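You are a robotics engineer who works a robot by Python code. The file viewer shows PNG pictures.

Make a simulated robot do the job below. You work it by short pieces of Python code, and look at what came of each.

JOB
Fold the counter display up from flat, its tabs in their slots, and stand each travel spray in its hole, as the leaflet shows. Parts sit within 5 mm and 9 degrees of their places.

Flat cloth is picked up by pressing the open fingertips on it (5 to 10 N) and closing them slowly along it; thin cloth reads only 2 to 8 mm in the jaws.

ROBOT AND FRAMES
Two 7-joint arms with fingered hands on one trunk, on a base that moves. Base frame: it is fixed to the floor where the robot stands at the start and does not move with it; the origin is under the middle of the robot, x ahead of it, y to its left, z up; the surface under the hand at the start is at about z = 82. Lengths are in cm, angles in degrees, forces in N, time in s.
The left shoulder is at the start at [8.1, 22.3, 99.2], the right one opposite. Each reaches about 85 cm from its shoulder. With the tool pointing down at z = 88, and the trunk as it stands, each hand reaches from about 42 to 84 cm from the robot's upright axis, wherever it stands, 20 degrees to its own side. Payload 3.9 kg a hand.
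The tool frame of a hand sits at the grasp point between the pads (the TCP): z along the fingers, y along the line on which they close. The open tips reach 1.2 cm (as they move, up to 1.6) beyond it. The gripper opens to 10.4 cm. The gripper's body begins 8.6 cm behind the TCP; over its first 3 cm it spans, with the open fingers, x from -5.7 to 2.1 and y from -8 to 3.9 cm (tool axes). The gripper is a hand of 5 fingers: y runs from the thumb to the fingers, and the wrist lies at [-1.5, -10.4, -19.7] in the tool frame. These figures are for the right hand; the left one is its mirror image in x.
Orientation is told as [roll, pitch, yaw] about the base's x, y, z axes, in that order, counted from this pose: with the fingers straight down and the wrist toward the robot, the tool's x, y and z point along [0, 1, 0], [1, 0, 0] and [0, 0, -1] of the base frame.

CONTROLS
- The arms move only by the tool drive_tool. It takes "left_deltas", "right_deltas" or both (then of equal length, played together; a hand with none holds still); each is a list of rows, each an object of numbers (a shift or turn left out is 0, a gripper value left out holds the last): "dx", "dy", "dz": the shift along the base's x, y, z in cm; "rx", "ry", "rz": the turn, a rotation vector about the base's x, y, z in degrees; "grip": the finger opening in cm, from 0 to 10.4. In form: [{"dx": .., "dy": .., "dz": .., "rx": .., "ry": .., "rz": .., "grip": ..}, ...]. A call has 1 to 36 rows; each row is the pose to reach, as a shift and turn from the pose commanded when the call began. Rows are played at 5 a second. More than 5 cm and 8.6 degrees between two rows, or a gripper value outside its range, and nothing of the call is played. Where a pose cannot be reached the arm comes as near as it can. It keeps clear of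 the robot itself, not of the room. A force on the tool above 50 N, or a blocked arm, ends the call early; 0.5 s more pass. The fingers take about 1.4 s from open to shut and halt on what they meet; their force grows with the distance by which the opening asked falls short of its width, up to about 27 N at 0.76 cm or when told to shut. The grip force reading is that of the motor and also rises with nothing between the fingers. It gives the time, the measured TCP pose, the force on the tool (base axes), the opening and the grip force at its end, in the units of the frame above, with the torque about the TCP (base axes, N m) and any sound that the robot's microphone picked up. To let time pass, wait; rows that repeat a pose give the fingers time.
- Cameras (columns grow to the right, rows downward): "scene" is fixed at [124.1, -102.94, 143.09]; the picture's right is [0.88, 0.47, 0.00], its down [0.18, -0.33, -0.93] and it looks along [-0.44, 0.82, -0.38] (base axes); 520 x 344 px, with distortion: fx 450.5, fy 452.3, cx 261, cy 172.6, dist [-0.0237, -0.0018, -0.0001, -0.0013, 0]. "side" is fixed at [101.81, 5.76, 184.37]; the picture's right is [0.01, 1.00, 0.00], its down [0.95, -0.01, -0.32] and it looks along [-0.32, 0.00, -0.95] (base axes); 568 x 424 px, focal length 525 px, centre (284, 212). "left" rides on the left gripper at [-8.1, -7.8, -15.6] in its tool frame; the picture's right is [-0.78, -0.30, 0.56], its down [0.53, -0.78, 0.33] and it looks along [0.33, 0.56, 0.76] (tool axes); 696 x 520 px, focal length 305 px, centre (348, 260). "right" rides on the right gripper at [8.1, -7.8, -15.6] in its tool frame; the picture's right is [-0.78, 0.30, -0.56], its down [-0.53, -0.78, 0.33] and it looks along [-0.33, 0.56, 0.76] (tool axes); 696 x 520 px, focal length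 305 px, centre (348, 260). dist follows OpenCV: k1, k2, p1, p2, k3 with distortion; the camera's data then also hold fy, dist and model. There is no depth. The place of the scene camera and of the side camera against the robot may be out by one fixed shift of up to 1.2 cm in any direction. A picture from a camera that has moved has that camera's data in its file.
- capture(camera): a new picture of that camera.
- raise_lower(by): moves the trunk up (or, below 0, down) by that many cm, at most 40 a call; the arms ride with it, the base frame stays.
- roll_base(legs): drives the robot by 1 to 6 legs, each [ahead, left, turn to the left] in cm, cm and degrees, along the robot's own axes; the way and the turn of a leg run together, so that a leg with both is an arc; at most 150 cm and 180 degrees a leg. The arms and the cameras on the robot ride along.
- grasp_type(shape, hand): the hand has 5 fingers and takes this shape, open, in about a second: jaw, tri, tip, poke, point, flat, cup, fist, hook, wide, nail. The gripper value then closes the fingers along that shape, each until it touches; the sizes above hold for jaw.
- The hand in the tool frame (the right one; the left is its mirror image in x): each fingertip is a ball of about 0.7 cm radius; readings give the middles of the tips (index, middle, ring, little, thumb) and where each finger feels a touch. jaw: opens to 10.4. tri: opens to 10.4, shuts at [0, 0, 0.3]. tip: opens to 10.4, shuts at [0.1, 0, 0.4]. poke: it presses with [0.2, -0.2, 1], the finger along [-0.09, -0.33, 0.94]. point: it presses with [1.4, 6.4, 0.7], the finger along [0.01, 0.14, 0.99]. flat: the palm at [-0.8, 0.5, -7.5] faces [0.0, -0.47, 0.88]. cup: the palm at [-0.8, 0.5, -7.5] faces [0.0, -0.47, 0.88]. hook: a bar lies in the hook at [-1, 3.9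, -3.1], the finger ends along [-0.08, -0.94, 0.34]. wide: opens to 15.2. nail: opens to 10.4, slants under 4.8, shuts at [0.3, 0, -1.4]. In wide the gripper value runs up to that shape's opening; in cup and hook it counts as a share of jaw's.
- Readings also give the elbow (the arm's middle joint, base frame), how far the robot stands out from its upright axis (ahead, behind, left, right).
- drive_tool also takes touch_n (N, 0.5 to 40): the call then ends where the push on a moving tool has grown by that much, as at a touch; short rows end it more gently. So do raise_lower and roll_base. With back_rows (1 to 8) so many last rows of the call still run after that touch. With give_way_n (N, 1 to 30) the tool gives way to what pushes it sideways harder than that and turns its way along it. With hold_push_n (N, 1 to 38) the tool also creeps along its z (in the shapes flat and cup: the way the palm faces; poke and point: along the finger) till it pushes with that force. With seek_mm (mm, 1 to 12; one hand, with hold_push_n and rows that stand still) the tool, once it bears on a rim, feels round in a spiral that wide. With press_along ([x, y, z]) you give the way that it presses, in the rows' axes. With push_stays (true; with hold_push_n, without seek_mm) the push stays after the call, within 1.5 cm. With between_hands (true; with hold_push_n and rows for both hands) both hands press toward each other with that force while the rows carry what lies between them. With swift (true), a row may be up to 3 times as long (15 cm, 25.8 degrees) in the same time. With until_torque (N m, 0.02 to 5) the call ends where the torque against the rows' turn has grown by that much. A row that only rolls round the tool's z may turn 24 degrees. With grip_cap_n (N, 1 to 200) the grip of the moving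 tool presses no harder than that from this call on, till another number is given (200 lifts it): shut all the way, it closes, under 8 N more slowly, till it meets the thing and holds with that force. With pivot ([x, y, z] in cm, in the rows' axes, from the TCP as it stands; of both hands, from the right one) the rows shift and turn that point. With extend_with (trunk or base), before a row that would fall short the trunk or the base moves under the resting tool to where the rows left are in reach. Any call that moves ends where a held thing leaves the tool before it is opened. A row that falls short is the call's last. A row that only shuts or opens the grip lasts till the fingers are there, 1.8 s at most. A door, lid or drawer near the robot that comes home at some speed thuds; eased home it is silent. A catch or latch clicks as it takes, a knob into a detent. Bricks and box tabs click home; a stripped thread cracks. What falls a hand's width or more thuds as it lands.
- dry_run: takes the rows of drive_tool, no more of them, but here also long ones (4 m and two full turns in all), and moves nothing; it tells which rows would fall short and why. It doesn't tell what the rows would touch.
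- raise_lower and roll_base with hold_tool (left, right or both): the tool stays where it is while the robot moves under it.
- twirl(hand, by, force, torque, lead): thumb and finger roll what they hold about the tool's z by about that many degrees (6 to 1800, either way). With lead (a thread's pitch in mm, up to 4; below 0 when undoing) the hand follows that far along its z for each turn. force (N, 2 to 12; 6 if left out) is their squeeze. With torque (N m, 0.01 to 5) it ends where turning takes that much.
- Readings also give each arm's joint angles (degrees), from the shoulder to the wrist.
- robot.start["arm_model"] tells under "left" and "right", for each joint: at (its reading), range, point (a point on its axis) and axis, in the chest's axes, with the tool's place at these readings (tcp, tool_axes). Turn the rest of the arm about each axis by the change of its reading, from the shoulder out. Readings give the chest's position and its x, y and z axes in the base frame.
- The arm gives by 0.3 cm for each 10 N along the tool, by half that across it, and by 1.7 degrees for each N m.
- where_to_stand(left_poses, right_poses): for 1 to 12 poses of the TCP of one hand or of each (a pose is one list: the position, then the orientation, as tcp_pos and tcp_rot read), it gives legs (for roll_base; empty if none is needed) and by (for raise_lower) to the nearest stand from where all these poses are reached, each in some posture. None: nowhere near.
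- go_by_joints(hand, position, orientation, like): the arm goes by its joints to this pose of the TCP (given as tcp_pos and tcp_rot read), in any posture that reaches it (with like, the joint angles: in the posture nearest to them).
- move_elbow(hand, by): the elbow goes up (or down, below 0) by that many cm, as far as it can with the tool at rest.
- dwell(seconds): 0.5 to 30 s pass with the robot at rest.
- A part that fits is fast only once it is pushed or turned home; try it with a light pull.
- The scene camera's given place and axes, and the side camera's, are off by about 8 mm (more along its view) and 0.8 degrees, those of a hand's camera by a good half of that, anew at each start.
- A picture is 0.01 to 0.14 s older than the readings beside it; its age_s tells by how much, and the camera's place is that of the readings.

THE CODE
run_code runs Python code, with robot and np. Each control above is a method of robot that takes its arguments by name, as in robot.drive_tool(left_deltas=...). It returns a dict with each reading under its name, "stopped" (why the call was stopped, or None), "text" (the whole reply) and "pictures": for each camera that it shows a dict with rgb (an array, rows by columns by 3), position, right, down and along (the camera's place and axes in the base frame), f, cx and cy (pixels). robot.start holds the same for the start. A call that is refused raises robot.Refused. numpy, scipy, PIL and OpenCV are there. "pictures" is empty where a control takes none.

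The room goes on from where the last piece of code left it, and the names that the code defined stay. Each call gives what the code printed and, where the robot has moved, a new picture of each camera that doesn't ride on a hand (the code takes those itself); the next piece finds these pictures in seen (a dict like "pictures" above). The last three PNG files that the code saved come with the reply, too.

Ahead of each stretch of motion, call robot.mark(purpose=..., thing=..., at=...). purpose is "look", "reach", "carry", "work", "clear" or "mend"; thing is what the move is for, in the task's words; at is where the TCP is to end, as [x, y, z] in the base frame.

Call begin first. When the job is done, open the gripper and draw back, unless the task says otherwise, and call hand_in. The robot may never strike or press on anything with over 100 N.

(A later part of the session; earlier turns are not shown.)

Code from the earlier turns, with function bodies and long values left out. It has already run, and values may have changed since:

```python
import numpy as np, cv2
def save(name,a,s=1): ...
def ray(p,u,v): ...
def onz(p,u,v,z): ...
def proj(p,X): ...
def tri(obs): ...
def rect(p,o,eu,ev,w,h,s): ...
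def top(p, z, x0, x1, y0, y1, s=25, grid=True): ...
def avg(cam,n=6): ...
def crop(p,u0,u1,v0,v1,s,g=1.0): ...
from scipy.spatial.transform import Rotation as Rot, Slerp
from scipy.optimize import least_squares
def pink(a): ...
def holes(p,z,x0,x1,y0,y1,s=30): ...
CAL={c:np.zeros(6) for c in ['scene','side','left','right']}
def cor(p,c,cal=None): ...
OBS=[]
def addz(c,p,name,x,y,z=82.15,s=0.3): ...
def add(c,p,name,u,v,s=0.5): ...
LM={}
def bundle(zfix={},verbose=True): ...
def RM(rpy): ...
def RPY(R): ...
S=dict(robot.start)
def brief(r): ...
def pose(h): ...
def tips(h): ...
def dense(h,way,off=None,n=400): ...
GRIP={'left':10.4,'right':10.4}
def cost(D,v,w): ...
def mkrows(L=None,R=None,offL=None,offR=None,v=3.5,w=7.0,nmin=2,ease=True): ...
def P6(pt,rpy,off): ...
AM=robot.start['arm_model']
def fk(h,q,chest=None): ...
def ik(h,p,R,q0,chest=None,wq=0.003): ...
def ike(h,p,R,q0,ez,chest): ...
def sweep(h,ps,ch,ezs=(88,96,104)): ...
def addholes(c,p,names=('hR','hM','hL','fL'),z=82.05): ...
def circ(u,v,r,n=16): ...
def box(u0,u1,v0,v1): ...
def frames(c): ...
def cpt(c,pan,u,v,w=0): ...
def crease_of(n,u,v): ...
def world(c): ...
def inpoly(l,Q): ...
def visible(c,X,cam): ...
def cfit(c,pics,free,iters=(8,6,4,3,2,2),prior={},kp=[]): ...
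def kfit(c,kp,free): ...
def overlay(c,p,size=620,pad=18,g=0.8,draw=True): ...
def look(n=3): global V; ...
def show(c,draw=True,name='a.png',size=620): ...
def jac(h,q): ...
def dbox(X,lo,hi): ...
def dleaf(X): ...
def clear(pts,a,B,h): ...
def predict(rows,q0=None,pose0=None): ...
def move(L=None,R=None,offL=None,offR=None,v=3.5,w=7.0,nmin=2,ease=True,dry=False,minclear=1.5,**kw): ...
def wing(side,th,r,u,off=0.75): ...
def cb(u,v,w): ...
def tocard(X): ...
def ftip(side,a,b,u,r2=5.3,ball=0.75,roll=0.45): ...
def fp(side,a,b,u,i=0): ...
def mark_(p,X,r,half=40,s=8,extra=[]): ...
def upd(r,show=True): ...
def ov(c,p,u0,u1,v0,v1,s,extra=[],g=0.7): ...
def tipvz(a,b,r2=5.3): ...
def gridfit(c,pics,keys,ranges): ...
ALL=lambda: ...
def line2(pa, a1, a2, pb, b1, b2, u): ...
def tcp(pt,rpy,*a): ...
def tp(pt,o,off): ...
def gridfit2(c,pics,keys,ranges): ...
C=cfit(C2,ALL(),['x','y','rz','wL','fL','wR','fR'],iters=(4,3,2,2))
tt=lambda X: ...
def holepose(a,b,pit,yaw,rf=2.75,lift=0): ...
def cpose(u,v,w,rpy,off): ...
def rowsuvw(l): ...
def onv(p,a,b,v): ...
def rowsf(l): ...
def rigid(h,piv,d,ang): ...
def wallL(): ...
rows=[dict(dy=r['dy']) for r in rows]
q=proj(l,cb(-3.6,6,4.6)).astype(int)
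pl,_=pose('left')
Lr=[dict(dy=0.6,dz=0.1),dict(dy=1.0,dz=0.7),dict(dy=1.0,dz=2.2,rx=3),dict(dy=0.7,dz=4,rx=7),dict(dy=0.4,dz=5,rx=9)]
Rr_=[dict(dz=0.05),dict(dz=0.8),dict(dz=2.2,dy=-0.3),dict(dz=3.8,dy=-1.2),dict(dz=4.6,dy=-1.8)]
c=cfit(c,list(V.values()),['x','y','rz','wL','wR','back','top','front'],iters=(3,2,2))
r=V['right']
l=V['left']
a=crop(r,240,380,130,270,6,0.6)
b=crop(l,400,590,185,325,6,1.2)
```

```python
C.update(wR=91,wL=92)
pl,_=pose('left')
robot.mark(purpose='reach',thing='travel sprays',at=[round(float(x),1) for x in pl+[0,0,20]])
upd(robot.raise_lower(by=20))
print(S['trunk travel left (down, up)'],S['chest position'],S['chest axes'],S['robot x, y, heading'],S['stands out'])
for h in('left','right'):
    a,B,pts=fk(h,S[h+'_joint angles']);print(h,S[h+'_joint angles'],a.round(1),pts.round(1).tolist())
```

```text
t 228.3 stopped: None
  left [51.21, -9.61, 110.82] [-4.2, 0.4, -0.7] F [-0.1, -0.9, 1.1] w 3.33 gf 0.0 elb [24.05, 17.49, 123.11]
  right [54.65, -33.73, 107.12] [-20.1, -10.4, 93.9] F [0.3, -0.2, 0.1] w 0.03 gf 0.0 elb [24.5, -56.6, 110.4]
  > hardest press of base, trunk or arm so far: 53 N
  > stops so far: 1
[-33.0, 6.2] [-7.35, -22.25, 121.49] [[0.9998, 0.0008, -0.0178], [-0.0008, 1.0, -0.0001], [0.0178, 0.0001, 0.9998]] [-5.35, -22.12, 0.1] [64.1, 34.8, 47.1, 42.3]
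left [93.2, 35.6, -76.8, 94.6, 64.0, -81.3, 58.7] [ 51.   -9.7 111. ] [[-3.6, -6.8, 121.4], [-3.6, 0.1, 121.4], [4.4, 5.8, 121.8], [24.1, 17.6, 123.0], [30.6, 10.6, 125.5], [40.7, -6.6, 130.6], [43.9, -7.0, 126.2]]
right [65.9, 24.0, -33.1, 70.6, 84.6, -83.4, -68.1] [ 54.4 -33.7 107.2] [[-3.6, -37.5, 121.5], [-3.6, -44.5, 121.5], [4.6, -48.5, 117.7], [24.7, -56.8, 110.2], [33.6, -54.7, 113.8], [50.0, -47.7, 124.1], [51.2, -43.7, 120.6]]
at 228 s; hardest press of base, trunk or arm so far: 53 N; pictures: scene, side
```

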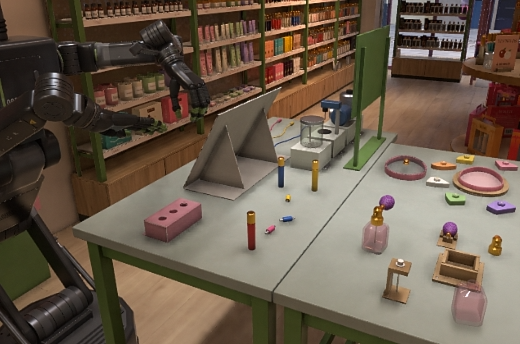

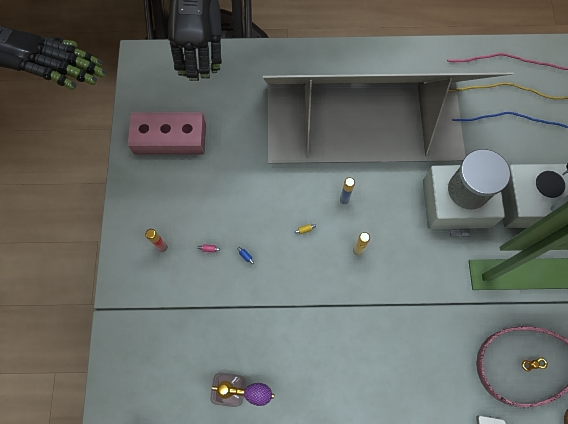

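```python
look(2)
save('a.png',np.hstack([V['left']['rgb'],V['right']['rgb']]))
sc=V['scene'];im=crop(sc,0,200,60,344,3.5,0.5)
for x in(-5.35,5,15,26.4):
    for z in(20,40,60,74,82,100):
        q=proj(sc,np.array([x,-22.1,z]));cv2.circle(im,(int((q[0]+.5)*3.5),int((q[1]-60+.5)*3.5)),2,(0,255,255),-1)
save('b.png',im)
def chest_at(x0,y0): return (np.array([x0-2.0,y0-0.13,121.49]),np.array(S['chest axes']).T)
def best(h,p,rpy,ch,q0):
    out=[]
    rg=np.array(AM[h]['range'])
    q,e,pts=ik(h,np.array(p,float),RM(rpy),q0,ch)
    a,B,_=fk(h,q,ch);cl=clear(pts,a,B,h)
    return q.round(0),round(e,1),pts[3].round(0),pts[5].round(0),round(cl[1],1),round(float(np.minimum(q-rg[:,0],rg[:,1]-q).min()))
qL=S['left_joint angles'];qR=S['right_joint angles']
for x0,y0 in((10,0),(14,2),(17,4)):
    ch=chest_at(x0,y0);print('base',x0,y0)
    for nm,p,rpy in(('blue',[65.6,18.2,90.8],[0,0,-85]),('blue',[65.6,18.2,90.8],[20,0,-70]),('blue',[65.6,18.2,90.8],[0,12,-45]),('blue',[65.6,18.2,90.8],[0,0,80]),('yel',[76.5,20.3,90.8],[0,0,-25]),('yel',[76.5,20.3,90.8],[0,0,0]),('box',[51.3,-23.4,90.8],[0,0,-45]),('box',[51.3,-23.4,96],[0,0,-45])):
        print('  L',nm,rpy,best('left',p,rpy,ch,qL))
    for nm,p,rpy in(('red',[75.6,-18.6,90.8],[0,0,30]),('box',[51.3,-14.4,90.8],[0,0,30])):
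        print('  R',nm,rpy,best('right',p,rpy,ch,qR))
```

```text
base 10 0
  L blue [0, 0, -85] (array([ 64.,  33., -58.,  63.,  96., -77., -65.]), np.float64(0.0), array([ 38.,  39., 110.]), array([ 66.,  29., 111.]), np.float64(-3.3), 38)
  L blue [20, 0, -70] (array([ 70.,  48., -81.,  91.,  79., -43., -35.]), np.float64(0.0), array([ 34.,  45., 114.]), array([ 57.,  26., 110.]), np.float64(-2.8), 53)
  L blue [0, 12, -45] (array([ 73.,  38., -78.,  78.,  79., -63.,  -7.]), np.float64(0.0), array([ 38.,  41., 114.]), array([ 62.,  24., 112.]), np.float64(-1.1), 52)
  L blue [0, 0, 80] (array([  76.,   19.,  -85.,   71.,   48., -110.,  128.]), np.float64(0.0), array([ 42.,  31., 113.]), array([ 62.,   8., 111.]), np.float64(-1.8), 5)
  L yel [0, 0, -25] (array([ 73.,  31., -76.,  58.,  74., -49.,   1.]), np.float64(0.0), array([ 40.,  37., 113.]), array([ 68.,  26., 111.]), np.float64(-2.1), 54)
  L yel [0, 0, 0] (array([ 77.,  30., -85.,  65.,  55., -54.,  44.]), np.float64(0.0), array([ 40.,  37., 114.]), array([ 66.,  22., 111.]), np.float64(-1.4), 53)
  L box [0, 0, -45] (array([ 76.,  -9., -93.,  79.,  47., -61.,  53.]), np.float64(0.0), array([ 43.,  15., 113.]), array([ 45., -15., 111.]), np.float64(4.4), 14)
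  L box [0, 0, -45] (array([ 81.,  -9., -90.,  82.,  52., -65.,  52.]), np.float64(0.0), array([ 43.,  15., 116.]), array([ 45., -15., 116.]), np.float64(5.9), 14)
  R red [0, 0, 30] (array([ 57.,  21., -36.,  60.,  49., -66., -13.]), np.float64(0.0), array([ 38., -33., 105.]), array([ 67., -25., 111.]), np.float64(18.7), 44)
  R box [0, 0, 30] (array([ 17.,  20., -16., 124.,  30., -93.,   2.]), np.float64(0.0), array([ 22., -33.,  92.]), array([ 43., -21., 111.]), np.float64(14.3), 20)
base 14 2
  L blue [0, 0, -85] (array([ 62.,  38., -61.,  77.,  96., -72., -57.]), np.float64(0.0), array([ 40.,  43., 109.]), array([ 66.,  29., 111.]), np.float64(-4.0), 43)
  L blue [20, 0, -70] (array([ 75.,  51., -90., 102.,  71., -39., -21.]), np.float64(0.0), array([ 37.,  48., 115.]), array([ 57.,  26., 110.]), np.float64(-2.4), 42)
  L blue [0, 12, -45] (array([ 74.,  42., -82.,  90.,  76., -62.,   3.]), np.float64(0.0), array([ 41.,  45., 114.]), array([ 62.,  24., 112.]), np.float64(-0.8), 53)
  L blue [0, 0, 80] (array([  74.,   20.,  -85.,   81.,   50., -115.,  136.]), np.float64(0.0), array([ 46.,  34., 113.]), array([ 62.,   8., 111.]), np.float64(-2.3), 0)
  L yel [0, 0, -25] (array([ 74.,  36., -81.,  73.,  69., -49.,  14.]), np.float64(0.0), array([ 42.,  42., 114.]), array([ 68.,  26., 111.]), np.float64(-1.6), 59)
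  L yel [0, 0, 0] (array([ 76.,  34., -86.,  78.,  50., -58.,  54.]), np.float64(0.0), array([ 43.,  41., 114.]), array([ 66.,  22., 111.]), np.float64(-1.2), 57)
  L box [0, 0, -45] (array([ 75., -12., -95.,  82.,  44., -65.,  59.]), np.float64(0.0), array([ 46.,  15., 113.]), array([ 45., -15., 111.]), np.float64(2.0), 11)
  L box [0, 0, -45] (array([ 81., -12., -91.,  85.,  49., -69.,  58.]), np.float64(0.0), array([ 47.,  15., 116.]), array([ 45., -15., 116.]), np.float64(3.4), 11)
  R red [0, 0, 30] (array([ 49.,  26., -30.,  73.,  48., -71., -11.]), np.float64(0.0), array([ 39., -34., 103.]), array([ 67., -25., 111.]), np.float64(18.7), 44)
  R box [0, 0, 30] (array([  9.,  19., -10., 132.,  30., -96.,  -2.]), np.float64(0.0), array([ 22., -31.,  91.]), array([ 43., -21., 111.]), np.float64(14.3), 12)
base 17 4
  L blue [0, 0, -85] (array([ 61.,  41., -64.,  86.,  95., -68., -50.]), np.float64(0.0), array([ 42.,  46., 109.]), array([ 66.,  29., 111.]), np.float64(-3.7), 47)
  L blue [20, 0, -70] (array([ 78.,  51., -95., 109.,  63., -39., -10.]), np.float64(0.0), array([ 40.,  51., 116.]), array([ 57.,  26., 110.]), np.float64(-2.1), 35)
  L blue [0, 12, -45] (array([ 75.,  43., -84.,  97.,  73., -62.,  11.]), np.float64(0.0), array([ 43.,  47., 115.]), array([ 62.,  24., 112.]), np.float64(-0.4), 47)
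  L blue [0, 0, 80] (array([  78.,   20.,  -91.,   87.,   58., -115.,  145.]), np.float64(0.0), array([ 49.,  35., 114.]), array([ 62.,   8., 111.]), np.float64(-1.4), 0)
  L yel [0, 0, -25] (array([ 75.,  39., -84.,  82.,  64., -49.,  24.]), np.float64(0.0), array([ 44.,  45., 114.]), array([ 68.,  26., 111.]), np.float64(-1.6), 62)
  L yel [0, 0, 0] (array([ 75.,  36., -86.,  86.,  46., -62.,  60.]), np.float64(0.0), array([ 46.,  44., 114.]), array([ 66.,  22., 111.]), np.float64(-1.6), 53)
  L box [0, 0, -45] (array([ 75., -16., -96.,  82.,  43., -67.,  63.]), np.float64(0.0), array([ 48.,  15., 113.]), array([ 45., -15., 111.]), np.float64(0.1), 7)
  L box [0, 0, -45] (array([ 81., -16., -92.,  85.,  48., -71.,  62.]), np.float64(0.0), array([ 49.,  15., 116.]), array([ 45., -15., 116.]), np.float64(2.2), 7)
  R red [0, 0, 30] (array([ 44.,  29., -27.,  82.,  48., -74., -10.]), np.float64(0.0), array([ 40., -34., 101.]), array([ 67., -25., 111.]), np.float64(18.7), 41)
  R box [0, 0, 30] (array([  3.,  18.,  -3., 137.,  31., -99.,  -6.]), np.float64(0.0), array([ 22., -28.,  90.]), array([ 43., -21., 111.]), np.float64(14.3), 7)
at 228 s; hardest press of base, trunk or arm so far: 53 N; pictures: a.png, b.png
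```

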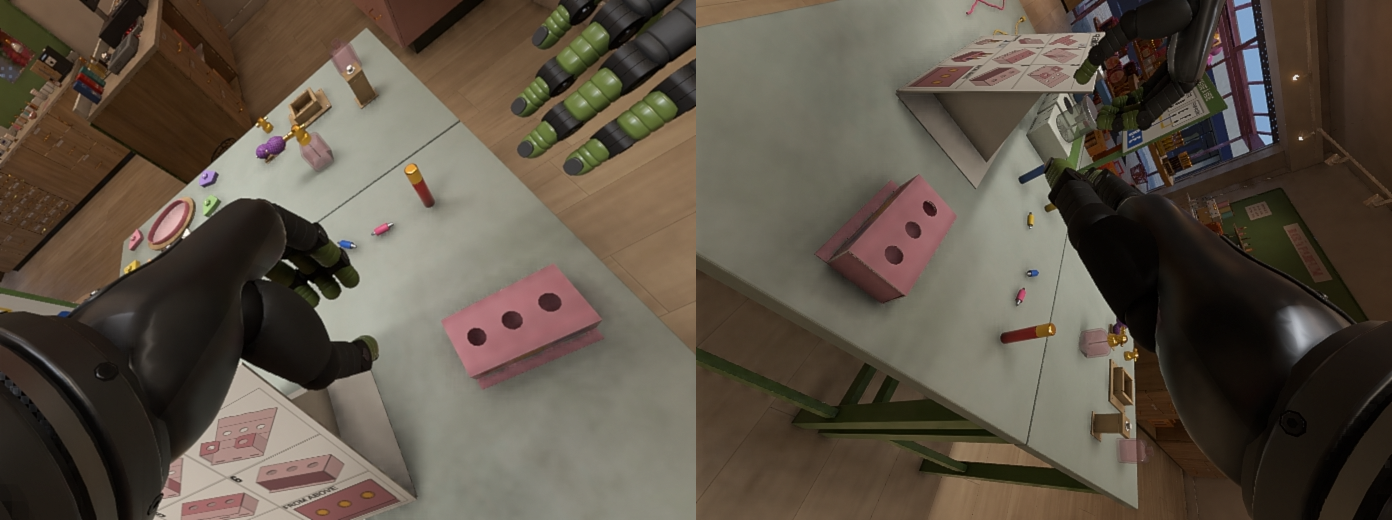

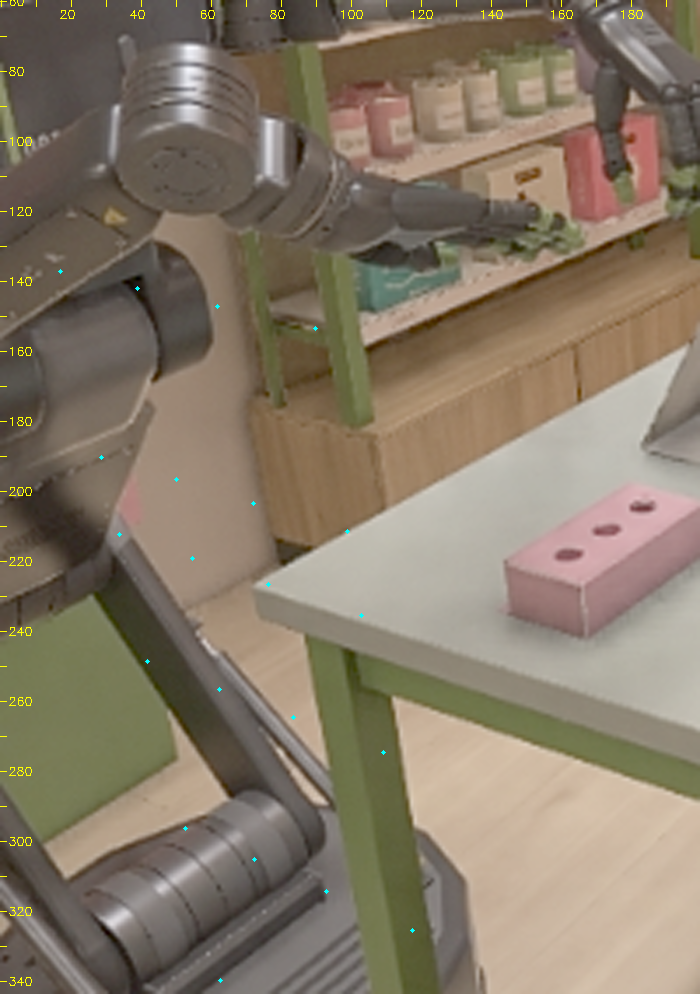

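```python
def chest_at(x0,y0,th=0):
    Rz=Rot.from_euler('z',th,degrees=True).as_matrix();return (np.array([x0,y0,0])+Rz@[-2.0,-0.13,121.49],Rz@np.array(S['chest axes']).T)
def beste(h,p,rpy,ch,q0,ez):
    rg=np.array(AM[h]['range'])
    q,e,pts=ike(h,np.array(p,float),RM(rpy),q0,ez,ch)
    a,B,_=fk(h,q,ch);cl=clear(pts,a,B,h)
    return q.round(0).tolist(),round(float(e),1),pts[3].round(0).tolist(),pts[5].round(0).tolist(),round(float(cl[1]),1),round(float(np.minimum(q-rg[:,0],rg[:,1]-q).min()))
for x0,y0,th in((10,0,0),(13,0,0)):
    ch=chest_at(x0,y0,th);print('base',x0,y0,th)
    for nm,p,rpy in(('blue',[65.6,18.2,90.8],[0,0,-85]),('blue',[65.6,18.2,90.8],[-15,0,-80]),('blue',[65.6,18.2,90.8],[-20,0,-50]),('blue',[65.6,18.2,90.8],[0,12,-45]),('yel',[76.5,20.3,90.8],[0,0,-45]),('yel',[76.5,20.3,90.8],[-15,0,-45]),('box',[51.3,-23.4,90.8],[0,0,-45]),('box',[51.3,-23.4,90.8],[-15,0,-45])):
        print('  L',nm,rpy,beste('left',p,rpy,ch,qL,130))
for x0,y0,th in((14,2,10),(16,4,15),(14,6,20)):
    ch=chest_at(x0,y0,th);print('base',x0,y0,th)
    for nm,p,rpy in(('blue',[65.6,18.2,90.8],[0,0,85]),('blue',[65.6,18.2,90.8],[20,0,55]),('yel',[76.5,20.3,90.8],[0,0,40]),('yel',[76.5,20.3,90.8],[20,0,30]),('red',[75.6,-18.6,90.8],[20,0,20]),('box',[51.3,-14.4,90.8],[20,0,30]),('box',[51.3,-23.4,96],[20,0,30]),('box',[51.3,-23.4,96],[0,0,45])):
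        print('  R',nm,rpy,best('right',p,rpy,ch,qR))
```

```text
base 10 0 0
  L blue [0, 0, -85] ([110.0, 9.0, -177.0, 63.0, 219.0, -55.0, -118.0], 0.0, [43.0, 28.0, 130.0], [66.0, 29.0, 111.0], 1.6, -55)
  L blue [-15, 0, -80] ([100.0, 7.0, -181.0, 43.0, 220.0, -73.0, -100.0], 0.1, [44.0, 26.0, 125.0], [70.0, 30.0, 110.0], 4.2, -56)
  L blue [-20, 0, -50] ([109.0, 9.0, -183.0, 64.0, 234.0, -54.0, -91.0], 0.0, [43.0, 28.0, 129.0], [65.0, 31.0, 109.0], 2.9, -70)
  L blue [0, 12, -45] ([111.0, 25.0, -145.0, 78.0, 135.0, -28.0, -22.0], 0.0, [41.0, 35.0, 130.0], [62.0, 24.0, 112.0], 1.0, 2)
  L yel [0, 0, -45] ([102.0, 6.0, -181.0, 45.0, 226.0, -41.0, -83.0], 0.1, [44.0, 26.0, 126.0], [70.0, 29.0, 111.0], 5.1, -62)
  L yel [-15, 0, -45] ([89.0, 9.0, -180.0, 18.0, 223.0, -62.0, -67.0], 0.8, [44.0, 27.0, 118.0], [73.0, 32.0, 110.0], 0.9, -59)
  L box [0, 0, -45] ([110.0, -24.0, -133.0, 79.0, 73.0, -26.0, 81.0], 0.0, [40.0, 8.0, 130.0], [45.0, -15.0, 111.0], 11.0, -1)
  L box [-15, 0, -45] ([110.0, -21.0, -139.0, 79.0, 84.0, -8.0, 78.0], 0.0, [41.0, 10.0, 130.0], [49.0, -11.0, 109.0], 7.6, 2)
base 13 0 0
  L blue [0, 0, -85] ([111.0, 24.0, -156.0, 73.0, 189.0, -44.0, -104.0], 0.0, [44.0, 35.0, 130.0], [66.0, 29.0, 111.0], 1.6, -25)
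  L blue [-15, 0, -80] ([106.0, 7.0, -182.0, 57.0, 221.0, -68.0, -106.0], 0.0, [47.0, 26.0, 128.0], [70.0, 30.0, 109.0], 4.5, -57)
  L blue [-20, 0, -50] ([111.0, 24.0, -163.0, 74.0, 207.0, -40.0, -81.0], 0.0, [44.0, 35.0, 130.0], [65.0, 31.0, 109.0], 2.9, -43)
  L blue [0, 12, -45] ([111.0, 31.0, -142.0, 87.0, 120.0, -28.0, -9.0], 0.0, [42.0, 38.0, 130.0], [62.0, 24.0, 112.0], 1.0, 5)
  L yel [0, 0, -45] ([108.0, 6.0, -182.0, 59.0, 233.0, -36.0, -93.0], 0.0, [46.0, 26.0, 129.0], [70.0, 29.0, 111.0], 6.8, -69)
  L yel [-15, 0, -45] ([98.0, 10.0, -181.0, 38.0, 227.0, -56.0, -76.0], 0.2, [47.0, 28.0, 124.0], [74.0, 32.0, 110.0], 4.6, -63)
  L box [0, 0, -45] ([110.0, -23.0, -129.0, 85.0, 65.0, -32.0, 88.0], 0.0, [43.0, 8.0, 130.0], [45.0, -15.0, 111.0], 10.2, 0)
  L box [-15, 0, -45] ([110.0, -19.0, -134.0, 85.0, 62.0, -14.0, 97.0], 0.0, [44.0, 10.0, 130.0], [49.0, -11.0, 109.0], 6.7, 4)
base 14 2 10
  R blue [0, 0, 85] (array([ 57.,   3., -48.,  66.,  61., -73., -33.]), np.float64(0.0), array([ 47., -15., 104.]), array([ 66.,   8., 111.]), np.float64(1.5), 26)
  R blue [20, 0, 55] (array([ 51.,   3., -40.,  69.,  55., -72.,  -2.]), np.float64(0.0), array([ 45., -16., 102.]), array([ 66.,   5., 109.]), np.float64(2.6), 26)
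  R yel [0, 0, 40] (array([ 65.,  -8., -48.,  42.,  35., -60.,   8.]), np.float64(0.0), array([ 48.,  -9., 109.]), array([ 69.,  12., 111.]), np.float64(-1.5), 15)
  R yel [20, 0, 30] (array([ 62.,  -5., -40.,  42.,  43., -57.,  14.]), np.float64(0.0), array([ 48., -11., 107.]), array([ 72.,   8., 109.]), np.float64(1.2), 18)
  R red [20, 0, 20] (array([ 37.,  37., -15.,  78.,  61., -71.,   1.]), np.float64(0.0), array([ 40., -36., 101.]), array([ 69., -30., 109.]), np.float64(23.1), 44)
  R box [20, 0, 30] (array([   0.,   15.,   18.,  130.,   50., -101.,   -4.]), np.float64(0.0), array([ 23., -28.,  90.]), array([ 46., -27., 109.]), np.float64(17.5), 14)
  R box [20, 0, 30] (array([   6.,   22.,   34.,  127.,   64., -113.,   -6.]), np.float64(0.0), array([ 26., -32.,  92.]), array([ 46., -36., 114.]), np.float64(26.2), 2)
  R box [0, 0, 45] (array([   5.,   25.,   28.,  133.,   58., -111.,  -22.]), np.float64(0.0), array([ 26., -33.,  92.]), array([ 45., -32., 116.]), np.float64(23.2), 4)
base 16 4 15
  R blue [0, 0, 85] (array([ 51.,  13., -44.,  81.,  59., -77., -26.]), np.float64(0.0), array([ 50., -16., 102.]), array([ 66.,   8., 111.]), np.float64(1.6), 36)
  R blue [20, 0, 55] (array([ 43.,  11., -34.,  83.,  52., -76.,   3.]), np.float64(0.0), array([ 47., -16.,  99.]), array([ 66.,   5., 109.]), np.float64(3.3), 34)
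  R yel [0, 0, 40] (array([ 55.,   2., -40.,  63.,  27., -70.,  11.]), np.float64(0.0), array([ 50., -10., 104.]), array([ 69.,  12., 111.]), np.float64(0.4), 25)
  R yel [20, 0, 30] (array([ 51.,   3., -30.,  64.,  35., -67.,  18.]), np.float64(0.0), array([ 49., -11., 102.]), array([ 72.,   8., 109.]), np.float64(2.8), 26)
  R red [20, 0, 20] (array([ 24.,  40.,   2.,  87.,  60., -76.,  -0.]), np.float64(0.0), array([ 40., -34.,  99.]), array([ 69., -30., 109.]), np.float64(23.1), 39)
  R box [20, 0, 30] (array([ 48.,  96., -80., 135.,  59., -23.,  44.]), np.float64(0.0), array([ 31., -49., 123.]), array([ 46., -27., 109.]), np.float64(17.5), 9)
  R box [20, 0, 30] (array([  -2.,   22.,   48.,  130.,   70., -115.,   -8.]), np.float64(0.0), array([ 27., -30.,  92.]), array([ 46., -36., 114.]), np.float64(26.2), 0)
  R box [0, 0, 45] (array([  -3.,   22.,   44.,  138.,   63., -115.,  -26.]), np.float64(0.0), array([ 27., -31.,  92.]), array([ 45., -32., 116.]), np.float64(23.2), 0)
base 14 6 20
  R blue [0, 0, 85] (array([ 48.,  20., -40.,  84.,  61., -77., -27.]), np.float64(0.0), array([ 49., -16., 101.]), array([ 66.,   8., 111.]), np.float64(1.6), 38)
  R blue [20, 0, 55] (array([ 41.,  18., -29.,  86.,  55., -77.,   2.]), np.float64(0.0), array([ 47., -16.,  98.]), array([ 66.,   5., 109.]), np.float64(3.3), 38)
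  R yel [0, 0, 40] (array([ 53.,   9., -35.,  68.,  28., -72.,  10.]), np.float64(0.0), array([ 50.,  -9., 103.]), array([ 69.,  12., 111.]), np.float64(0.2), 32)
  R yel [20, 0, 30] (array([ 49.,  10., -26.,  67.,  37., -68.,  17.]), np.float64(0.0), array([ 49., -10., 101.]), array([ 72.,   8., 109.]), np.float64(2.5), 33)
  R red [20, 0, 20] (array([ 20.,  42.,  12.,  84.,  61., -78.,  -5.]), np.float64(0.0), array([ 40., -32.,  99.]), array([ 69., -30., 109.]), np.float64(23.1), 37)
  R box [20, 0, 30] (array([ -4., 112., -44., 133., 146.,   6., -36.]), np.float64(0.0), array([ 36., -43., 133.]), array([ 46., -27., 109.]), np.float64(17.5), 11)
  R box [20, 0, 30] (array([  -6.,   24.,   57.,  126.,   72., -115.,  -11.]), np.float64(0.0), array([ 26., -29.,  92.]), array([ 46., -36., 114.]), np.float64(26.2), 0)
  R box [0, 0, 45] (array([  -6.,   24.,   53.,  134.,   65., -115.,  -30.]), np.float64(0.0), array([ 26., -29.,  92.]), array([ 45., -32., 116.]), np.float64(23.2), 0)
at 228 s; hardest press of base, trunk or arm so far: 53 N; pictures: none, as the robot has not moved
```

```python
def ikb(h,p,R,q0,ez,chest):
    rg=np.array(AM[h]['range']);q0=np.clip(np.array(q0,float),rg[:,0]+1,rg[:,1]-1)
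    def f(q):
        a,B,pts=fk(h,q,chest); return np.concatenate([a-p,np.degrees(Rot.from_matrix(B@R.T).as_rotvec())*0.4,[0.05*(pts[3,2]-ez)],1e-3*(q-q0)])
    s=least_squares(f,q0,bounds=(rg[:,0],rg[:,1]),xtol=1e-4,ftol=1e-4);a,B,pts=fk(h,s.x,chest);cl=clear(pts,a,B,h)
    return s.x,np.linalg.norm(s.fun[:6]),pts,cl[1],np.minimum(s.x-rg[:,0],rg[:,1]-s.x).min()
PS_=(('blue',[65.6,18.2,90.9],[0,0,100]),('yel',[76.5,20.3,90.9],[0,0,70]),('red',[75.6,-18.6,90.9],[0,0,50]),('boxL',[51.3,-14.4,96.5],[0,0,55]),('boxR',[51.3,-23.4,90.9],[0,0,55]))
for x0,y0,th in((15,4,10),(14,4,18),(15,8,15),(13,8,22),(17,6,12)):
    ch=chest_at(x0,y0,th);print('base',x0,y0,th,'leg dist',round(np.hypot(29.5-x0,23.5+y0),1))
    for nm,p,rpy in PS_:
        for ez in(104,112):
            q,e,pts,cl,mg=ikb('right',np.array(p),RM(rpy),[57,20,-48,80,61,-73,-20],ez,ch);print('   ',nm,q.round(0).astype(int).tolist(),'e%.1f'%e,pts[3].round(0).astype(int).tolist(),'cl %.1f mg %.0f'%(cl,mg),end='')
        print()
```

```text
base 15 4 10 leg dist 31.1
    blue [56, 2, -43, 63, 65, -82, -51] e0.0 [48, -13, 104] cl 1.9 mg 25    blue [73, 12, -78, 63, 97, -62, -47] e0.0 [52, -17, 112] cl 3.4 mg 35
    yel [63, -14, -11, 34, 28, -70, -45] e0.0 [48, -4, 109] cl -2.4 mg 9    yel [72, -3, -62, 34, 75, -58, -34] e0.0 [51, -9, 112] cl 2.4 mg 20
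    red [42, 43, -24, 78, 68, -73, -31] e0.0 [42, -36, 104] cl 21.9 mg 42    red [60, 55, -61, 78, 89, -55, -27] e0.0 [43, -40, 112] cl 21.9 mg 60
    boxL [3, 57, 1, 137, 70, -78, -3] e0.0 [28, -44, 104] cl 14.1 mg 7    boxL [6, 73, -10, 137, 74, -62, 3] e0.0 [29, -48, 112] cl 14.1 mg 7
    boxR [-23, 55, 23, 127, 77, -71, -27] e0.0 [20, -45, 104] cl 23.2 mg 17    boxR [-36, 69, 25, 127, 83, -54, -24] e0.0 [21, -49, 112] cl 23.2 mg 17
base 14 4 18 leg dist 31.6
    blue [55, 14, -45, 71, 71, -79, -45] e0.0 [50, -15, 104] cl 3.4 mg 36    blue [72, 23, -78, 71, 96, -60, -43] e0.0 [54, -18, 112] cl 3.4 mg 46
    yel [58, -5, -12, 48, 31, -75, -39] e0.0 [49, -5, 105] cl -1.2 mg 18    yel [72, 12, -70, 48, 81, -55, -24] e0.0 [54, -12, 112] cl 4.9 mg 35
    red [31, 51, -13, 83, 70, -72, -29] e0.0 [42, -37, 104] cl 21.9 mg 43    red [47, 65, -48, 83, 88, -54, -26] e0.0 [43, -41, 112] cl 21.9 mg 61
    boxL [-17, 56, 23, 140, 72, -78, -4] e0.0 [28, -44, 104] cl 14.1 mg 4    boxL [-32, 70, 29, 140, 74, -62, 1] e0.0 [28, -48, 112] cl 14.1 mg 4
    boxR [143, 132, -141, 129, 78, -72, -29] e0.0 [19, -44, 104] cl 23.2 mg 6    boxR [124, 120, -135, 129, 84, -54, -26] e0.0 [20, -48, 112] cl 23.2 mg 12
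base 15 8 15 leg dist 34.7
    blue [55, 18, -48, 76, 75, -79, -45] e0.0 [50, -15, 104] cl 3.4 mg 36    blue [72, 26, -78, 76, 97, -60, -44] e0.0 [54, -18, 112] cl 3.4 mg 49
    yel [56, 2, -25, 55, 44, -75, -35] e0.0 [50, -6, 104] cl 0.2 mg 25    yel [72, 16, -73, 55, 83, -54, -24] e0.0 [54, -12, 112] cl 5.1 mg 39
    red [32, 50, -12, 80, 72, -74, -35] e0.0 [41, -34, 104] cl 21.9 mg 41    red [47, 65, -48, 80, 92, -56, -32] e0.0 [42, -38, 112] cl 21.9 mg 59
    boxL [-21, 55, 29, 137, 77, -79, -12] e0.0 [25, -41, 104] cl 14.1 mg 7    boxL [-39, 68, 37, 137, 81, -63, -9] e0.0 [25, -44, 112] cl 14.1 mg 7
    boxR [143, 132, -138, 125, 83, -74, -37] e0.0 [18, -41, 104] cl 23.2 mg 9    boxR [124, 120, -133, 125, 90, -57, -35] e0.0 [19, -44, 112] cl 23.2 mg 14
base 13 8 22 leg dist 35.6
    blue [53, 26, -44, 79, 76, -78, -44] e0.0 [51, -15, 104] cl 3.4 mg 37    blue [70, 35, -75, 79, 97, -60, -43] e0.0 [54, -18, 112] cl 3.4 mg 55
    yel [55, 12, -27, 59, 49, -74, -32] e0.0 [51, -8, 104] cl 1.3 mg 35    yel [71, 26, -72, 59, 83, -54, -22] e0.0 [54, -13, 112] cl 5.5 mg 49
    red [22, 54, 0, 81, 73, -75, -36] e0.0 [41, -33, 104] cl 21.9 mg 40    red [31, 70, -30, 81, 92, -56, -33] e0.0 [41, -38, 112] cl 21.9 mg 59
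    boxL [-32, 50, 43, 137, 78, -80, -15] e0.0 [24, -40, 104] cl 14.1 mg 7    boxL [-52, 61, 53, 137, 82, -63, -12] e0.0 [24, -43, 112] cl 14.1 mg 7
    boxR [137, 137, -129, 124, 84, -75, -39] e0.0 [18, -39, 104] cl 23.2 mg 10    boxR [117, 128, -125, 124, 92, -58, -38] e0.0 [18, -43, 112] cl 23.2 mg 19
base 17 6 12 leg dist 32.0
    blue [56, 13, -51, 75, 73, -78, -43] e0.0 [51, -15, 104] cl 3.4 mg 36    blue [73, 20, -80, 75, 96, -59, -41] e0.0 [55, -19, 112] cl 3.4 mg 43
    yel [56, -3, -26, 54, 41, -75, -34] e0.0 [50, -7, 104] cl 0.7 mg 20    yel [73, 11, -74, 54, 81, -54, -21] e0.0 [55, -13, 112] cl 5.7 mg 34
    red [34, 49, -19, 84, 71, -72, -30] e0.0 [42, -36, 104] cl 21.9 mg 43    red [52, 62, -54, 84, 89, -55, -27] e0.0 [43, -40, 112] cl 21.9 mg 60
    boxL [139, 102, -147, 141, 77, -54, 0] e0.1 [28, -48, 116] cl 14.1 mg 0    boxL [139, 102, -147, 141, 77, -54, 0] e0.0 [28, -48, 116] cl 14.1 mg 0
    boxR [146, 130, -144, 129, 80, -72, -32] e0.0 [19, -43, 104] cl 23.2 mg 3    boxR [127, 117, -138, 129, 86, -55, -30] e0.0 [20, -47, 112] cl 23.2 mg 9
at 228 s; hardest press of base, trunk or arm so far: 53 N; pictures: none, as the robot has not moved
```

```python
def jacc(h,q,ch):
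    a,B,pts=fk(h,q,ch);J=np.zeros((6,7))
    for i in range(7):
        d=np.array(q,float);d[i]+=0.01;a2,B2,_=fk(h,d,ch);J[:3,i]=(a2-a)/0.01;J[3:,i]=Rot.from_matrix(B2@B.T).as_rotvec()*20/0.01
    return a,B,pts,J
def simpath(h,q,ch,way,pr=True):
    q=np.array(q,float);rg=np.array(AM[h]['range'])
    for nm,p1,rpy in way:
        a0,B0,_=fk(h,q,ch);p1=np.array(p1,float);rv=Rot.from_matrix(RM(rpy)@B0.T).as_rotvec();n=int(max(2,np.linalg.norm(p1-a0)/4,np.degrees(np.linalg.norm(rv))/10));cl=99;mg=99
        for f in np.linspace(0,1,n+1)[1:]:
            p=a0+f*(p1-a0);R=Rot.from_rotvec(f*rv).as_matrix()@B0
            for it in range(2):
                a,B,pts,J=jacc(h,q,ch);e=np.concatenate([p-a,20*Rot.from_matrix(R@B.T).as_rotvec()]);q=q+J.T@np.linalg.solve(J@J.T+1e-4*np.eye(6),e)
            a,B,pts=fk(h,q,ch);cl=min(cl,clear(pts,a,B,h)[1]);mg=min(mg,np.minimum(q-rg[:,0],rg[:,1]-q).min())
        if pr and nm: print('   %-6s'%nm,q.round(0).astype(int).tolist(),pts[3].round(0).astype(int).tolist(),'cl %.1f mg %.0f err %.1f'%(cl,mg,np.linalg.norm(a-p1)))
    return q
route=[('red',[75.6,-18.6,90.9],[0,0,50]),('',[70,-17,98],[0,0,50]),('boxL',[51.3,-14.4,96.5],[0,0,52]),('',[51.3,-14.4,91],[0,0,52]),('',[58,-11,97],[0,0,60]),('mid',[72,2,97],[0,0,75]),('yel',[76.5,20.3,90.9],[0,0,75]),('',[73,2,98],[0,0,70]),('boxM',[51.3,-19,96.5],[0,0,52]),('',[68,-2,97],[0,0,90]),('blue',[65.6,18.2,90.9],[0,0,102]),('',[68,-2,98],[0,0,90]),('boxR',[51.3,-23.4,96.5],[0,0,52])]
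for x0,y0,th in((14,12,16),(13,14,22),(15,15,10)):
    ch=chest_at(x0,y0,th);print('base',x0,y0,th,fk('right',qR,ch)[0].round(0),fk('right',qR,ch)[2][1].round(0))
    simpath('right',qR,ch,route)
```

```text
base 14 12 16 [ 75.  17. 107.] [ 22.  -9. 121.]
   red    [33, 57, -18, 74, 82, -70, -41] [40, -32, 107] cl 9.7 mg 33 err 0.0
   boxL   [-36, 58, 43, 133, 82, -72, -17] [21, -39, 108] cl 14.1 mg 11 err 0.0
   mid    [56, 48, -43, 85, 85, -75, -35] [47, -26, 109] cl 7.9 mg 29 err 0.0
   yel    [64, 18, -52, 55, 73, -66, -36] [52, -9, 108] cl 2.6 mg 41 err 0.0
   boxM   [32, 118, -62, 128, 127, -23, -47] [24, -39, 134] cl 8.1 mg 16 err 0.0
   blue   [53, 24, -45, 78, 78, -81, -50] [49, -14, 104] cl 2.7 mg 30 err 0.0
   boxR   [30, 121, -65, 122, 149, -25, -72] [23, -39, 135] cl 9.9 mg 15 err 0.0
base 13 14 22 [ 73.  26. 107.] [ 23.  -6. 121.]
   red    [20, 66, -9, 74, 90, -66, -44] [40, -31, 109] cl 4.6 mg 33 err 0.0
   boxL   [-40, 46, 56, 132, 84, -80, -24] [20, -34, 105] cl 14.1 mg 12 err 0.0
   mid    [42, 52, -24, 88, 82, -81, -37] [47, -24, 107] cl 6.3 mg 29 err 0.0
   yel    [56, 25, -38, 64, 66, -72, -36] [52, -8, 105] cl 2.1 mg 36 err 0.0
   boxM   [-57, 49, 66, 126, 94, -71, -33] [18, -36, 110] cl 8.1 mg 9 err 0.0
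   blue   [-76, 143, 48, 84, 149, -36, -72] [55, -13, 126] cl 3.5 mg -10 err 0.0
   boxR   [-40, 42, 66, 119, 90, -90, -41] [19, -33, 103] cl 11.7 mg 22 err 0.0
base 15 15 10 [ 76.  14. 107.] [ 21.  -7. 121.]
   red    [42, 51, -23, 67, 80, -73, -46] [40, -29, 107] cl 10.3 mg 33 err 0.0
   boxL   [-38, 67, 40, 129, 88, -65, -21] [20, -38, 111] cl 14.1 mg 15 err 0.0
   mid    [-69, 136, 48, 81, 144, -40, -59] [48, -24, 129] cl 7.9 mg -3 err 0.0
   yel    [-85, 166, 54, 53, 149, -37, -54] [53, -7, 123] cl 7.3 mg -19 err 0.0
   boxM   [33, 111, -58, 123, 124, -30, -48] [21, -38, 131] cl 8.1 mg 5 err 0.0
   blue   [56, 22, -50, 76, 82, -80, -53] [48, -13, 105] cl 2.1 mg 30 err 0.0
   boxR   [24, 116, -56, 117, 147, -30, -72] [22, -37, 134] cl 11.7 mg 17 err 0.0
at 228 s; hardest press of base, trunk or arm so far: 53 N; pictures: none, as the robot has not moved
```

```python
YB=122
route=[('mid',[69,0,100],[0,0,100]),('',[66,14,96],[0,0,104]),('blue',[65.6,18.2,90.9],[0,0,104]),('',[68,-2,98],[0,0,105]),('boxR',[51.3,-23.4,96.5],[0,0,YB]),('',[51.3,-23.4,91],[0,0,YB]),('',[60,-14,98],[0,0,105]),('',[72,2,97],[0,0,85]),('yel',[76.5,20.3,90.9],[0,0,80]),('',[73,2,98],[0,0,90]),('boxM',[51.3,-19,96.5],[0,0,YB]),('red',[75.6,-18.6,90.9],[0,0,90]),('boxL',[51.3,-14.4,96.5],[0,0,YB])]
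for x0,y0,th in((15,6,12),(16,4,14),(14,8,16)):
    ch=chest_at(x0,y0,th);print('base',x0,y0,th,fk('right',qR,ch)[0].round(0),fk('right',qR,ch)[2][1].round(0))
    simpath('right',qR,ch,route)
    q,e,pts,cl,mg=ikb('right',np.array([69,0,100.]),RM([0,0,100]),qR,117,ch);print('  high elbow')
    simpath('right',q,ch,route)
```

```text
base 15 6 12 [ 76.   7. 107.] [ 21. -16. 121.]
   mid    [60, 32, -37, 79, 86, -95, -53] [49, -26, 108] cl 13.3 mg 20 err 0.0
   blue   [58, 10, -48, 66, 74, -81, -52] [50, -14, 105] cl 2.9 mg 31 err 0.0
   boxR   [14, 78, -14, 108, 116, -92, -88] [32, -46, 115] cl 11.6 mg 16 err 0.0
   yel    [68, -1, -46, 35, 68, -67, -48] [51, -7, 110] cl 1.4 mg 22 err 0.0
   boxM   [21, 70, -17, 111, 111, -95, -78] [34, -44, 111] cl 11.2 mg 18 err 0.0
   red    [55, 41, -31, 52, 85, -92, -80] [47, -31, 108] cl 17.4 mg 18 err 0.0
   boxL   [27, 61, -21, 114, 106, -97, -70] [36, -41, 108] cl 12.1 mg 18 err 0.0
  high elbow
   mid    [79, 43, -74, 79, 110, -74, -56] [50, -31, 117] cl 13.3 mg 41 err 0.0
   blue   [74, 17, -81, 66, 102, -62, -52] [53, -17, 113] cl 3.9 mg 40 err 0.0
   boxR   [65, 86, -72, 108, 123, -83, -93] [32, -47, 120] cl 11.6 mg 32 err 0.0
   yel    [77, 4, -78, 35, 99, -57, -46] [53, -9, 114] cl 4.0 mg 27 err 0.0
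   boxM   [64, 81, -71, 111, 121, -80, -85] [34, -46, 119] cl 11.2 mg 33 err 0.0
   red    [70, 49, -71, 52, 115, -77, -83] [47, -34, 114] cl 17.4 mg 35 err 0.0
   boxL   [65, 76, -71, 114, 118, -78, -77] [37, -44, 118] cl 12.1 mg 30 err 0.0
base 16 4 14 [ 77.   7. 107.] [ 23. -17. 121.]
   mid    [58, 33, -36, 83, 86, -93, -49] [51, -28, 107] cl 13.3 mg 22 err 0.0
   blue   [57, 10, -48, 69, 73, -80, -49] [51, -15, 104] cl 3.9 mg 32 err 0.0
   boxR   [4, 84, -9, 113, 119, -84, -87] [33, -48, 118] cl 11.6 mg 19 err 0.1
   yel    [67, 1, -46, 41, 66, -67, -43] [52, -9, 109] cl 2.9 mg 24 err 0.0
   boxM   [16, 72, -14, 116, 112, -90, -75] [35, -46, 112] cl 11.2 mg 21 err 0.0
   red    [50, 44, -29, 61, 87, -90, -75] [47, -34, 107] cl 17.4 mg 21 err 0.0
   boxL   [24, 63, -19, 118, 106, -93, -66] [38, -43, 108] cl 12.1 mg 21 err 0.0
  high elbow
   mid    [79, 44, -74, 83, 109, -72, -52] [52, -32, 117] cl 13.3 mg 43 err 0.0
   blue   [74, 18, -81, 69, 100, -60, -48] [55, -18, 113] cl 3.9 mg 41 err 0.0
   boxR   [65, 89, -73, 113, 123, -79, -90] [33, -48, 121] cl 11.6 mg 31 err 0.0
   yel    [76, 6, -79, 41, 96, -55, -41] [54, -11, 114] cl 5.7 mg 29 err 0.0
   boxM   [64, 84, -71, 116, 121, -77, -82] [36, -47, 120] cl 11.2 mg 28 err 0.0
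   red    [68, 54, -71, 61, 115, -74, -78] [48, -37, 114] cl 17.4 mg 35 err 0.0
   boxL   [65, 77, -71, 118, 117, -74, -74] [39, -46, 118] cl 12.1 mg 26 err 0.0
base 14 8 16 [ 75.  13. 107.] [ 22. -13. 121.]
   mid    [57, 39, -33, 81, 88, -95, -54] [49, -26, 108] cl 12.4 mg 20 err 0.0
   blue   [55, 17, -45, 72, 75, -82, -51] [50, -14, 104] cl 3.0 mg 30 err 0.0
   boxR   [4, 115, -33, 106, 145, -62, -113] [31, -42, 134] cl 11.6 mg 18 err 5.3
   yel    [-84, 172, 41, 44, 169, -39, -64] [54, -7, 123] cl 8.0 mg -25 err 0.0
   boxM   [-23, 95, 11, 111, 128, -75, -94] [34, -44, 124] cl 11.2 mg 3 err 0.1
   red    [-78, 132, 34, 51, 172, -64, -105] [50, -30, 124] cl 17.2 mg -12 err 0.0
   boxL   [-31, 111, 9, 114, 141, -59, -99] [38, -40, 131] cl 12.1 mg -4 err 0.0
  high elbow
   mid    [78, 50, -72, 81, 111, -75, -57] [50, -30, 117] cl 13.3 mg 40 err 0.0
   blue   [73, 26, -79, 72, 101, -62, -51] [53, -17, 112] cl 3.9 mg 49 err 0.0
   boxR   [62, 93, -72, 106, 126, -83, -98] [31, -44, 122] cl 11.6 mg 32 err 0.0
   yel    [76, 14, -77, 44, 97, -57, -43] [54, -10, 113] cl 4.8 mg 37 err 0.0
   boxM   [61, 89, -70, 111, 124, -80, -91] [33, -44, 121] cl 11.2 mg 33 err 0.0
   red    [68, 55, -69, 51, 116, -79, -85] [47, -33, 114] cl 17.4 mg 36 err 0.0
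   boxL   [62, 84, -69, 114, 121, -77, -82] [36, -43, 119] cl 12.1 mg 30 err 0.0
at 228 s; hardest press of base, trunk or arm so far: 53 N; pictures: none, as the robot has not moved
```

```python
sc=V['scene'];im=crop(sc,60,300,200,344,5,0.6)
for z,col in((10,(255,0,0)),(20,(0,255,255)),(30,(255,255,0)),(45,(255,0,255))):
    for y in range(-24,50,6):
        q=proj(sc,np.array([32.,y,z]));cv2.circle(im,(int((q[0]-60+.5)*5),int((q[1]-200+.5)*5)),3,col,-1)
save('a.png',im)
print(robot.start['stands out'])
pl,_=pose('left')
move(L=[(np.array([38,-6,110.]),[0,0,0]),(np.array([28,3,105.]),[0,0,0])],dry=True)
```

```text
[58.7, 43.9, 47.0, 55.6]
  pred left q [ 87.  79. -76. 148.  64. -83.  70.] elb [  5.  32. 121.] wr [ 17.   4. 125.] clear table 28.7 leaflet 11.3 margin -4.0
{'left_deltas': 11} left hand would fall short: row 10, 11 (row 10: joint 4 at its end (1 is at the shoulder); short by 2.3 cm and 0.0 degrees; the last pose is in reach with the trunk moved by -10.0 cm; with extend_with the robot looks for a place from which the rows are in reach)
left fingertips at the last pose, as now bent (base frame): [[30.3, 2.4, 104.8], [30.3, 4.1, 104.8], [30.4, 5.7, 105.2], [30.6, 7.3, 106.4], [25.4, 3.0, 104.9]]
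at 228 s; hardest press of base, trunk or arm so far: 53 N; pictures: scene, side, a.png
```

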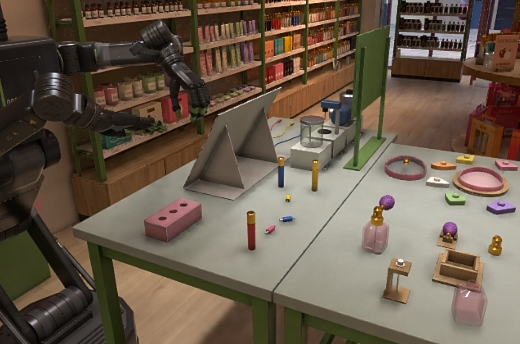

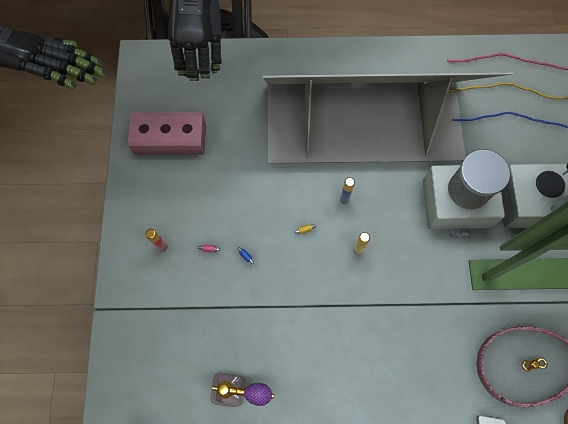

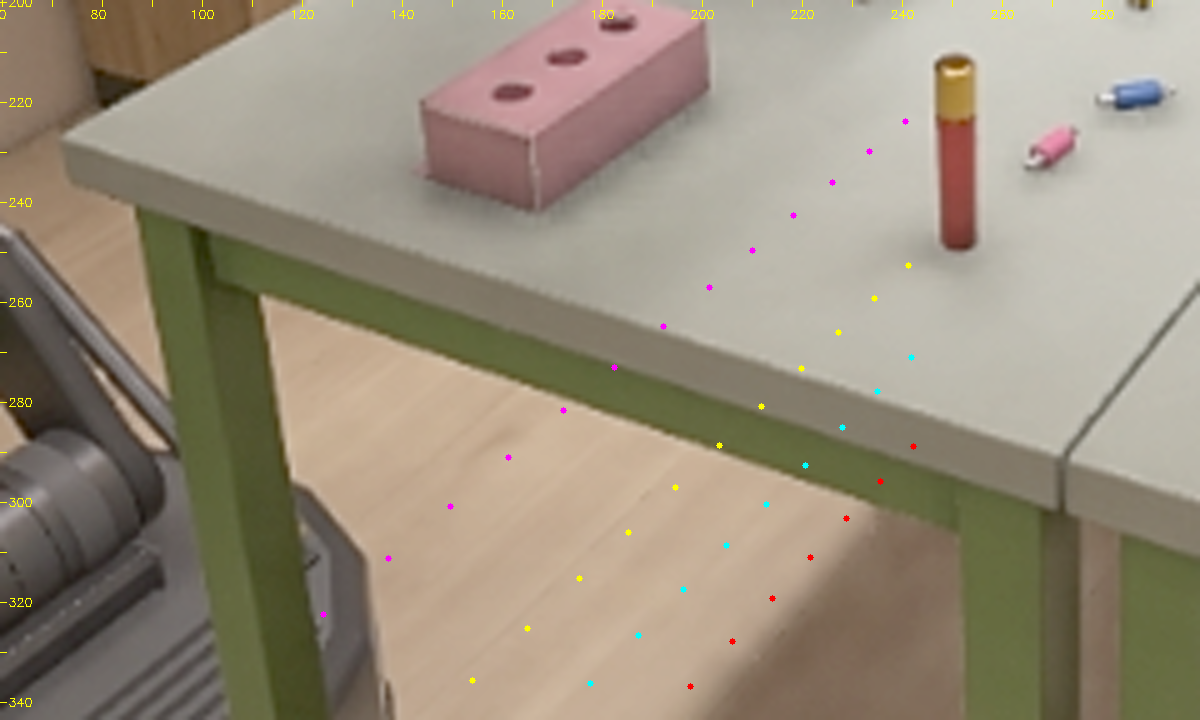

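```python
wl=[(np.array([38,0,108.]),[0,0,3]),(np.array([25.7,18,97.]),[0,0,10])]
wr=[(np.array([48,-38,103.]),[0,0,88])]
d=move(L=wl,R=wr,dry=True)
if 'every row' in d['text']:
    robot.mark(purpose='reach',thing='blue travel spray',at=[65.6,18.2,91])
    move(L=wl,R=wr,v=4)
    upd(robot.grasp_type(shape='tri',hand='right'),False);GRIP['right']=10.4
    ez=S['right_elbow'][2];print(ez,S['right_fingertips'])
    if ez<116: upd(robot.move_elbow(hand='right',by=round(119-ez,1)))
    print(S['right_joint angles'])
    simpath('right',S['right_joint angles'],chest_at(15,5.5,14),route)
```

```text
pred left q [ 76. 107. -89. 139.  52. -53.  56.] elb [-11.  32. 123.] wr [ 15.  18. 117.] clear table 20.8 leaflet 10.9 margin 5.0
  pred right q [ 65.  28. -38.  74.  86. -97. -52.] elb [ 24. -59. 110.] wr [ 49. -48. 123.] clear table 27.4 leaflet 35.3 margin 18.0
{'left_deltas': 14, 'right_deltas': 14} every row is in reach
left fingertips at the last pose, as now bent (base frame): [[28.1, 17.8, 96.8], [27.8, 19.5, 96.8], [27.6, 21.1, 97.2], [27.5, 22.7, 98.4], [23.1, 17.5, 96.9]]
right fingertips at the last pose, as now bent (base frame): [[47.1, -28.4, 105.6], [49.3, -27.5, 105.1], [51.5, -28.3, 105.5], [53.7, -30.7, 106.8], [44.0, -32.3, 107.8]]
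  pred left q [ 76. 107. -89. 139.  52. -53.  56.] elb [-11.  32. 123.] wr [ 15.  18. 117.] clear table 20.8 leaflet 10.9 margin 5.0
  pred right q [ 65.  28. -38.  74.  86. -97. -52.] elb [ 24. -59. 110.] wr [ 49. -48. 123.] clear table 27.4 leaflet 35.3 margin 18.0
t 232.0 stopped: None
  left [25.48, 17.99, 97.12] [0.2, -0.1, 9.8] F [-0.5, 0.0, 0.1] w 3.33 gf 0.0 elb [-10.8, 31.9, 123.51]
  right [47.95, -37.86, 103.15] [-0.5, 0.4, 88.2] F [0.1, -0.5, -0.3] w 0.03 gf 0.1 elb [23.53, -58.87, 109.69]
  > left joints allow a turn about the tool's z of: [220.0, -110.0]
  > right joints allow a turn about the tool's z of: [240.0, -70.0]
  > hardest press of base, trunk or arm so far: 53 N
  > stops so far: 1
  q left [74.0, 106.7, -86.7, 139.3, 52.1, -53.5, 56.5]
  q right [65.4, 28.3, -37.5, 74.1, 85.5, -97.0, -52.6]
109.69 [[0.91, 6.06, 0.18], [-0.87, 6.15, 0.34], [-2.54, -0.72, -5.23], [-3.74, -0.92, -5.49], [0.73, -5.32, 0.36]]
t 234.7 stopped: None
  left [25.62, 17.96, 97.33] [0.2, -0.1, 9.8] F [0.0, 0.1, -0.1] w 3.33 gf 0.0 elb [-10.7, 31.94, 123.28]
  right [47.94, -37.87, 103.2] [-0.3, 0.1, 88.2] F [-0.6, 0.9, -0.7] w 9.84 gf 0.2 elb [23.26, -63.67, 119.17]
  > hardest press of base, trunk or arm so far: 53 N
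  > stops so far: 1
[85.1, 38.9, -76.9, 73.7, 113.0, -76.1, -56.2]
   mid    [81, 46, -77, 81, 112, -72, -55] [51, -31, 118] cl 13.3 mg 41 err 0.0
   blue   [75, 20, -83, 68, 104, -60, -50] [54, -17, 113] cl 3.9 mg 43 err 0.0
   boxR   [68, 89, -77, 110, 124, -81, -93] [32, -47, 121] cl 11.6 mg 34 err 0.0
   yel    [77, 7, -81, 39, 101, -55, -44] [54, -10, 114] cl 5.1 mg 30 err 0.0
   boxM   [67, 84, -75, 113, 122, -78, -85] [35, -46, 120] cl 11.2 mg 31 err 0.0
   red    [71, 53, -75, 56, 118, -75, -82] [48, -35, 115] cl 17.4 mg 38 err 0.0
   boxL   [68, 78, -75, 116, 119, -75, -77] [38, -45, 119] cl 12.1 mg 28 err 0.0
at 235 s; hardest press of base, trunk or arm so far: 53 N; pictures: scene, side
```

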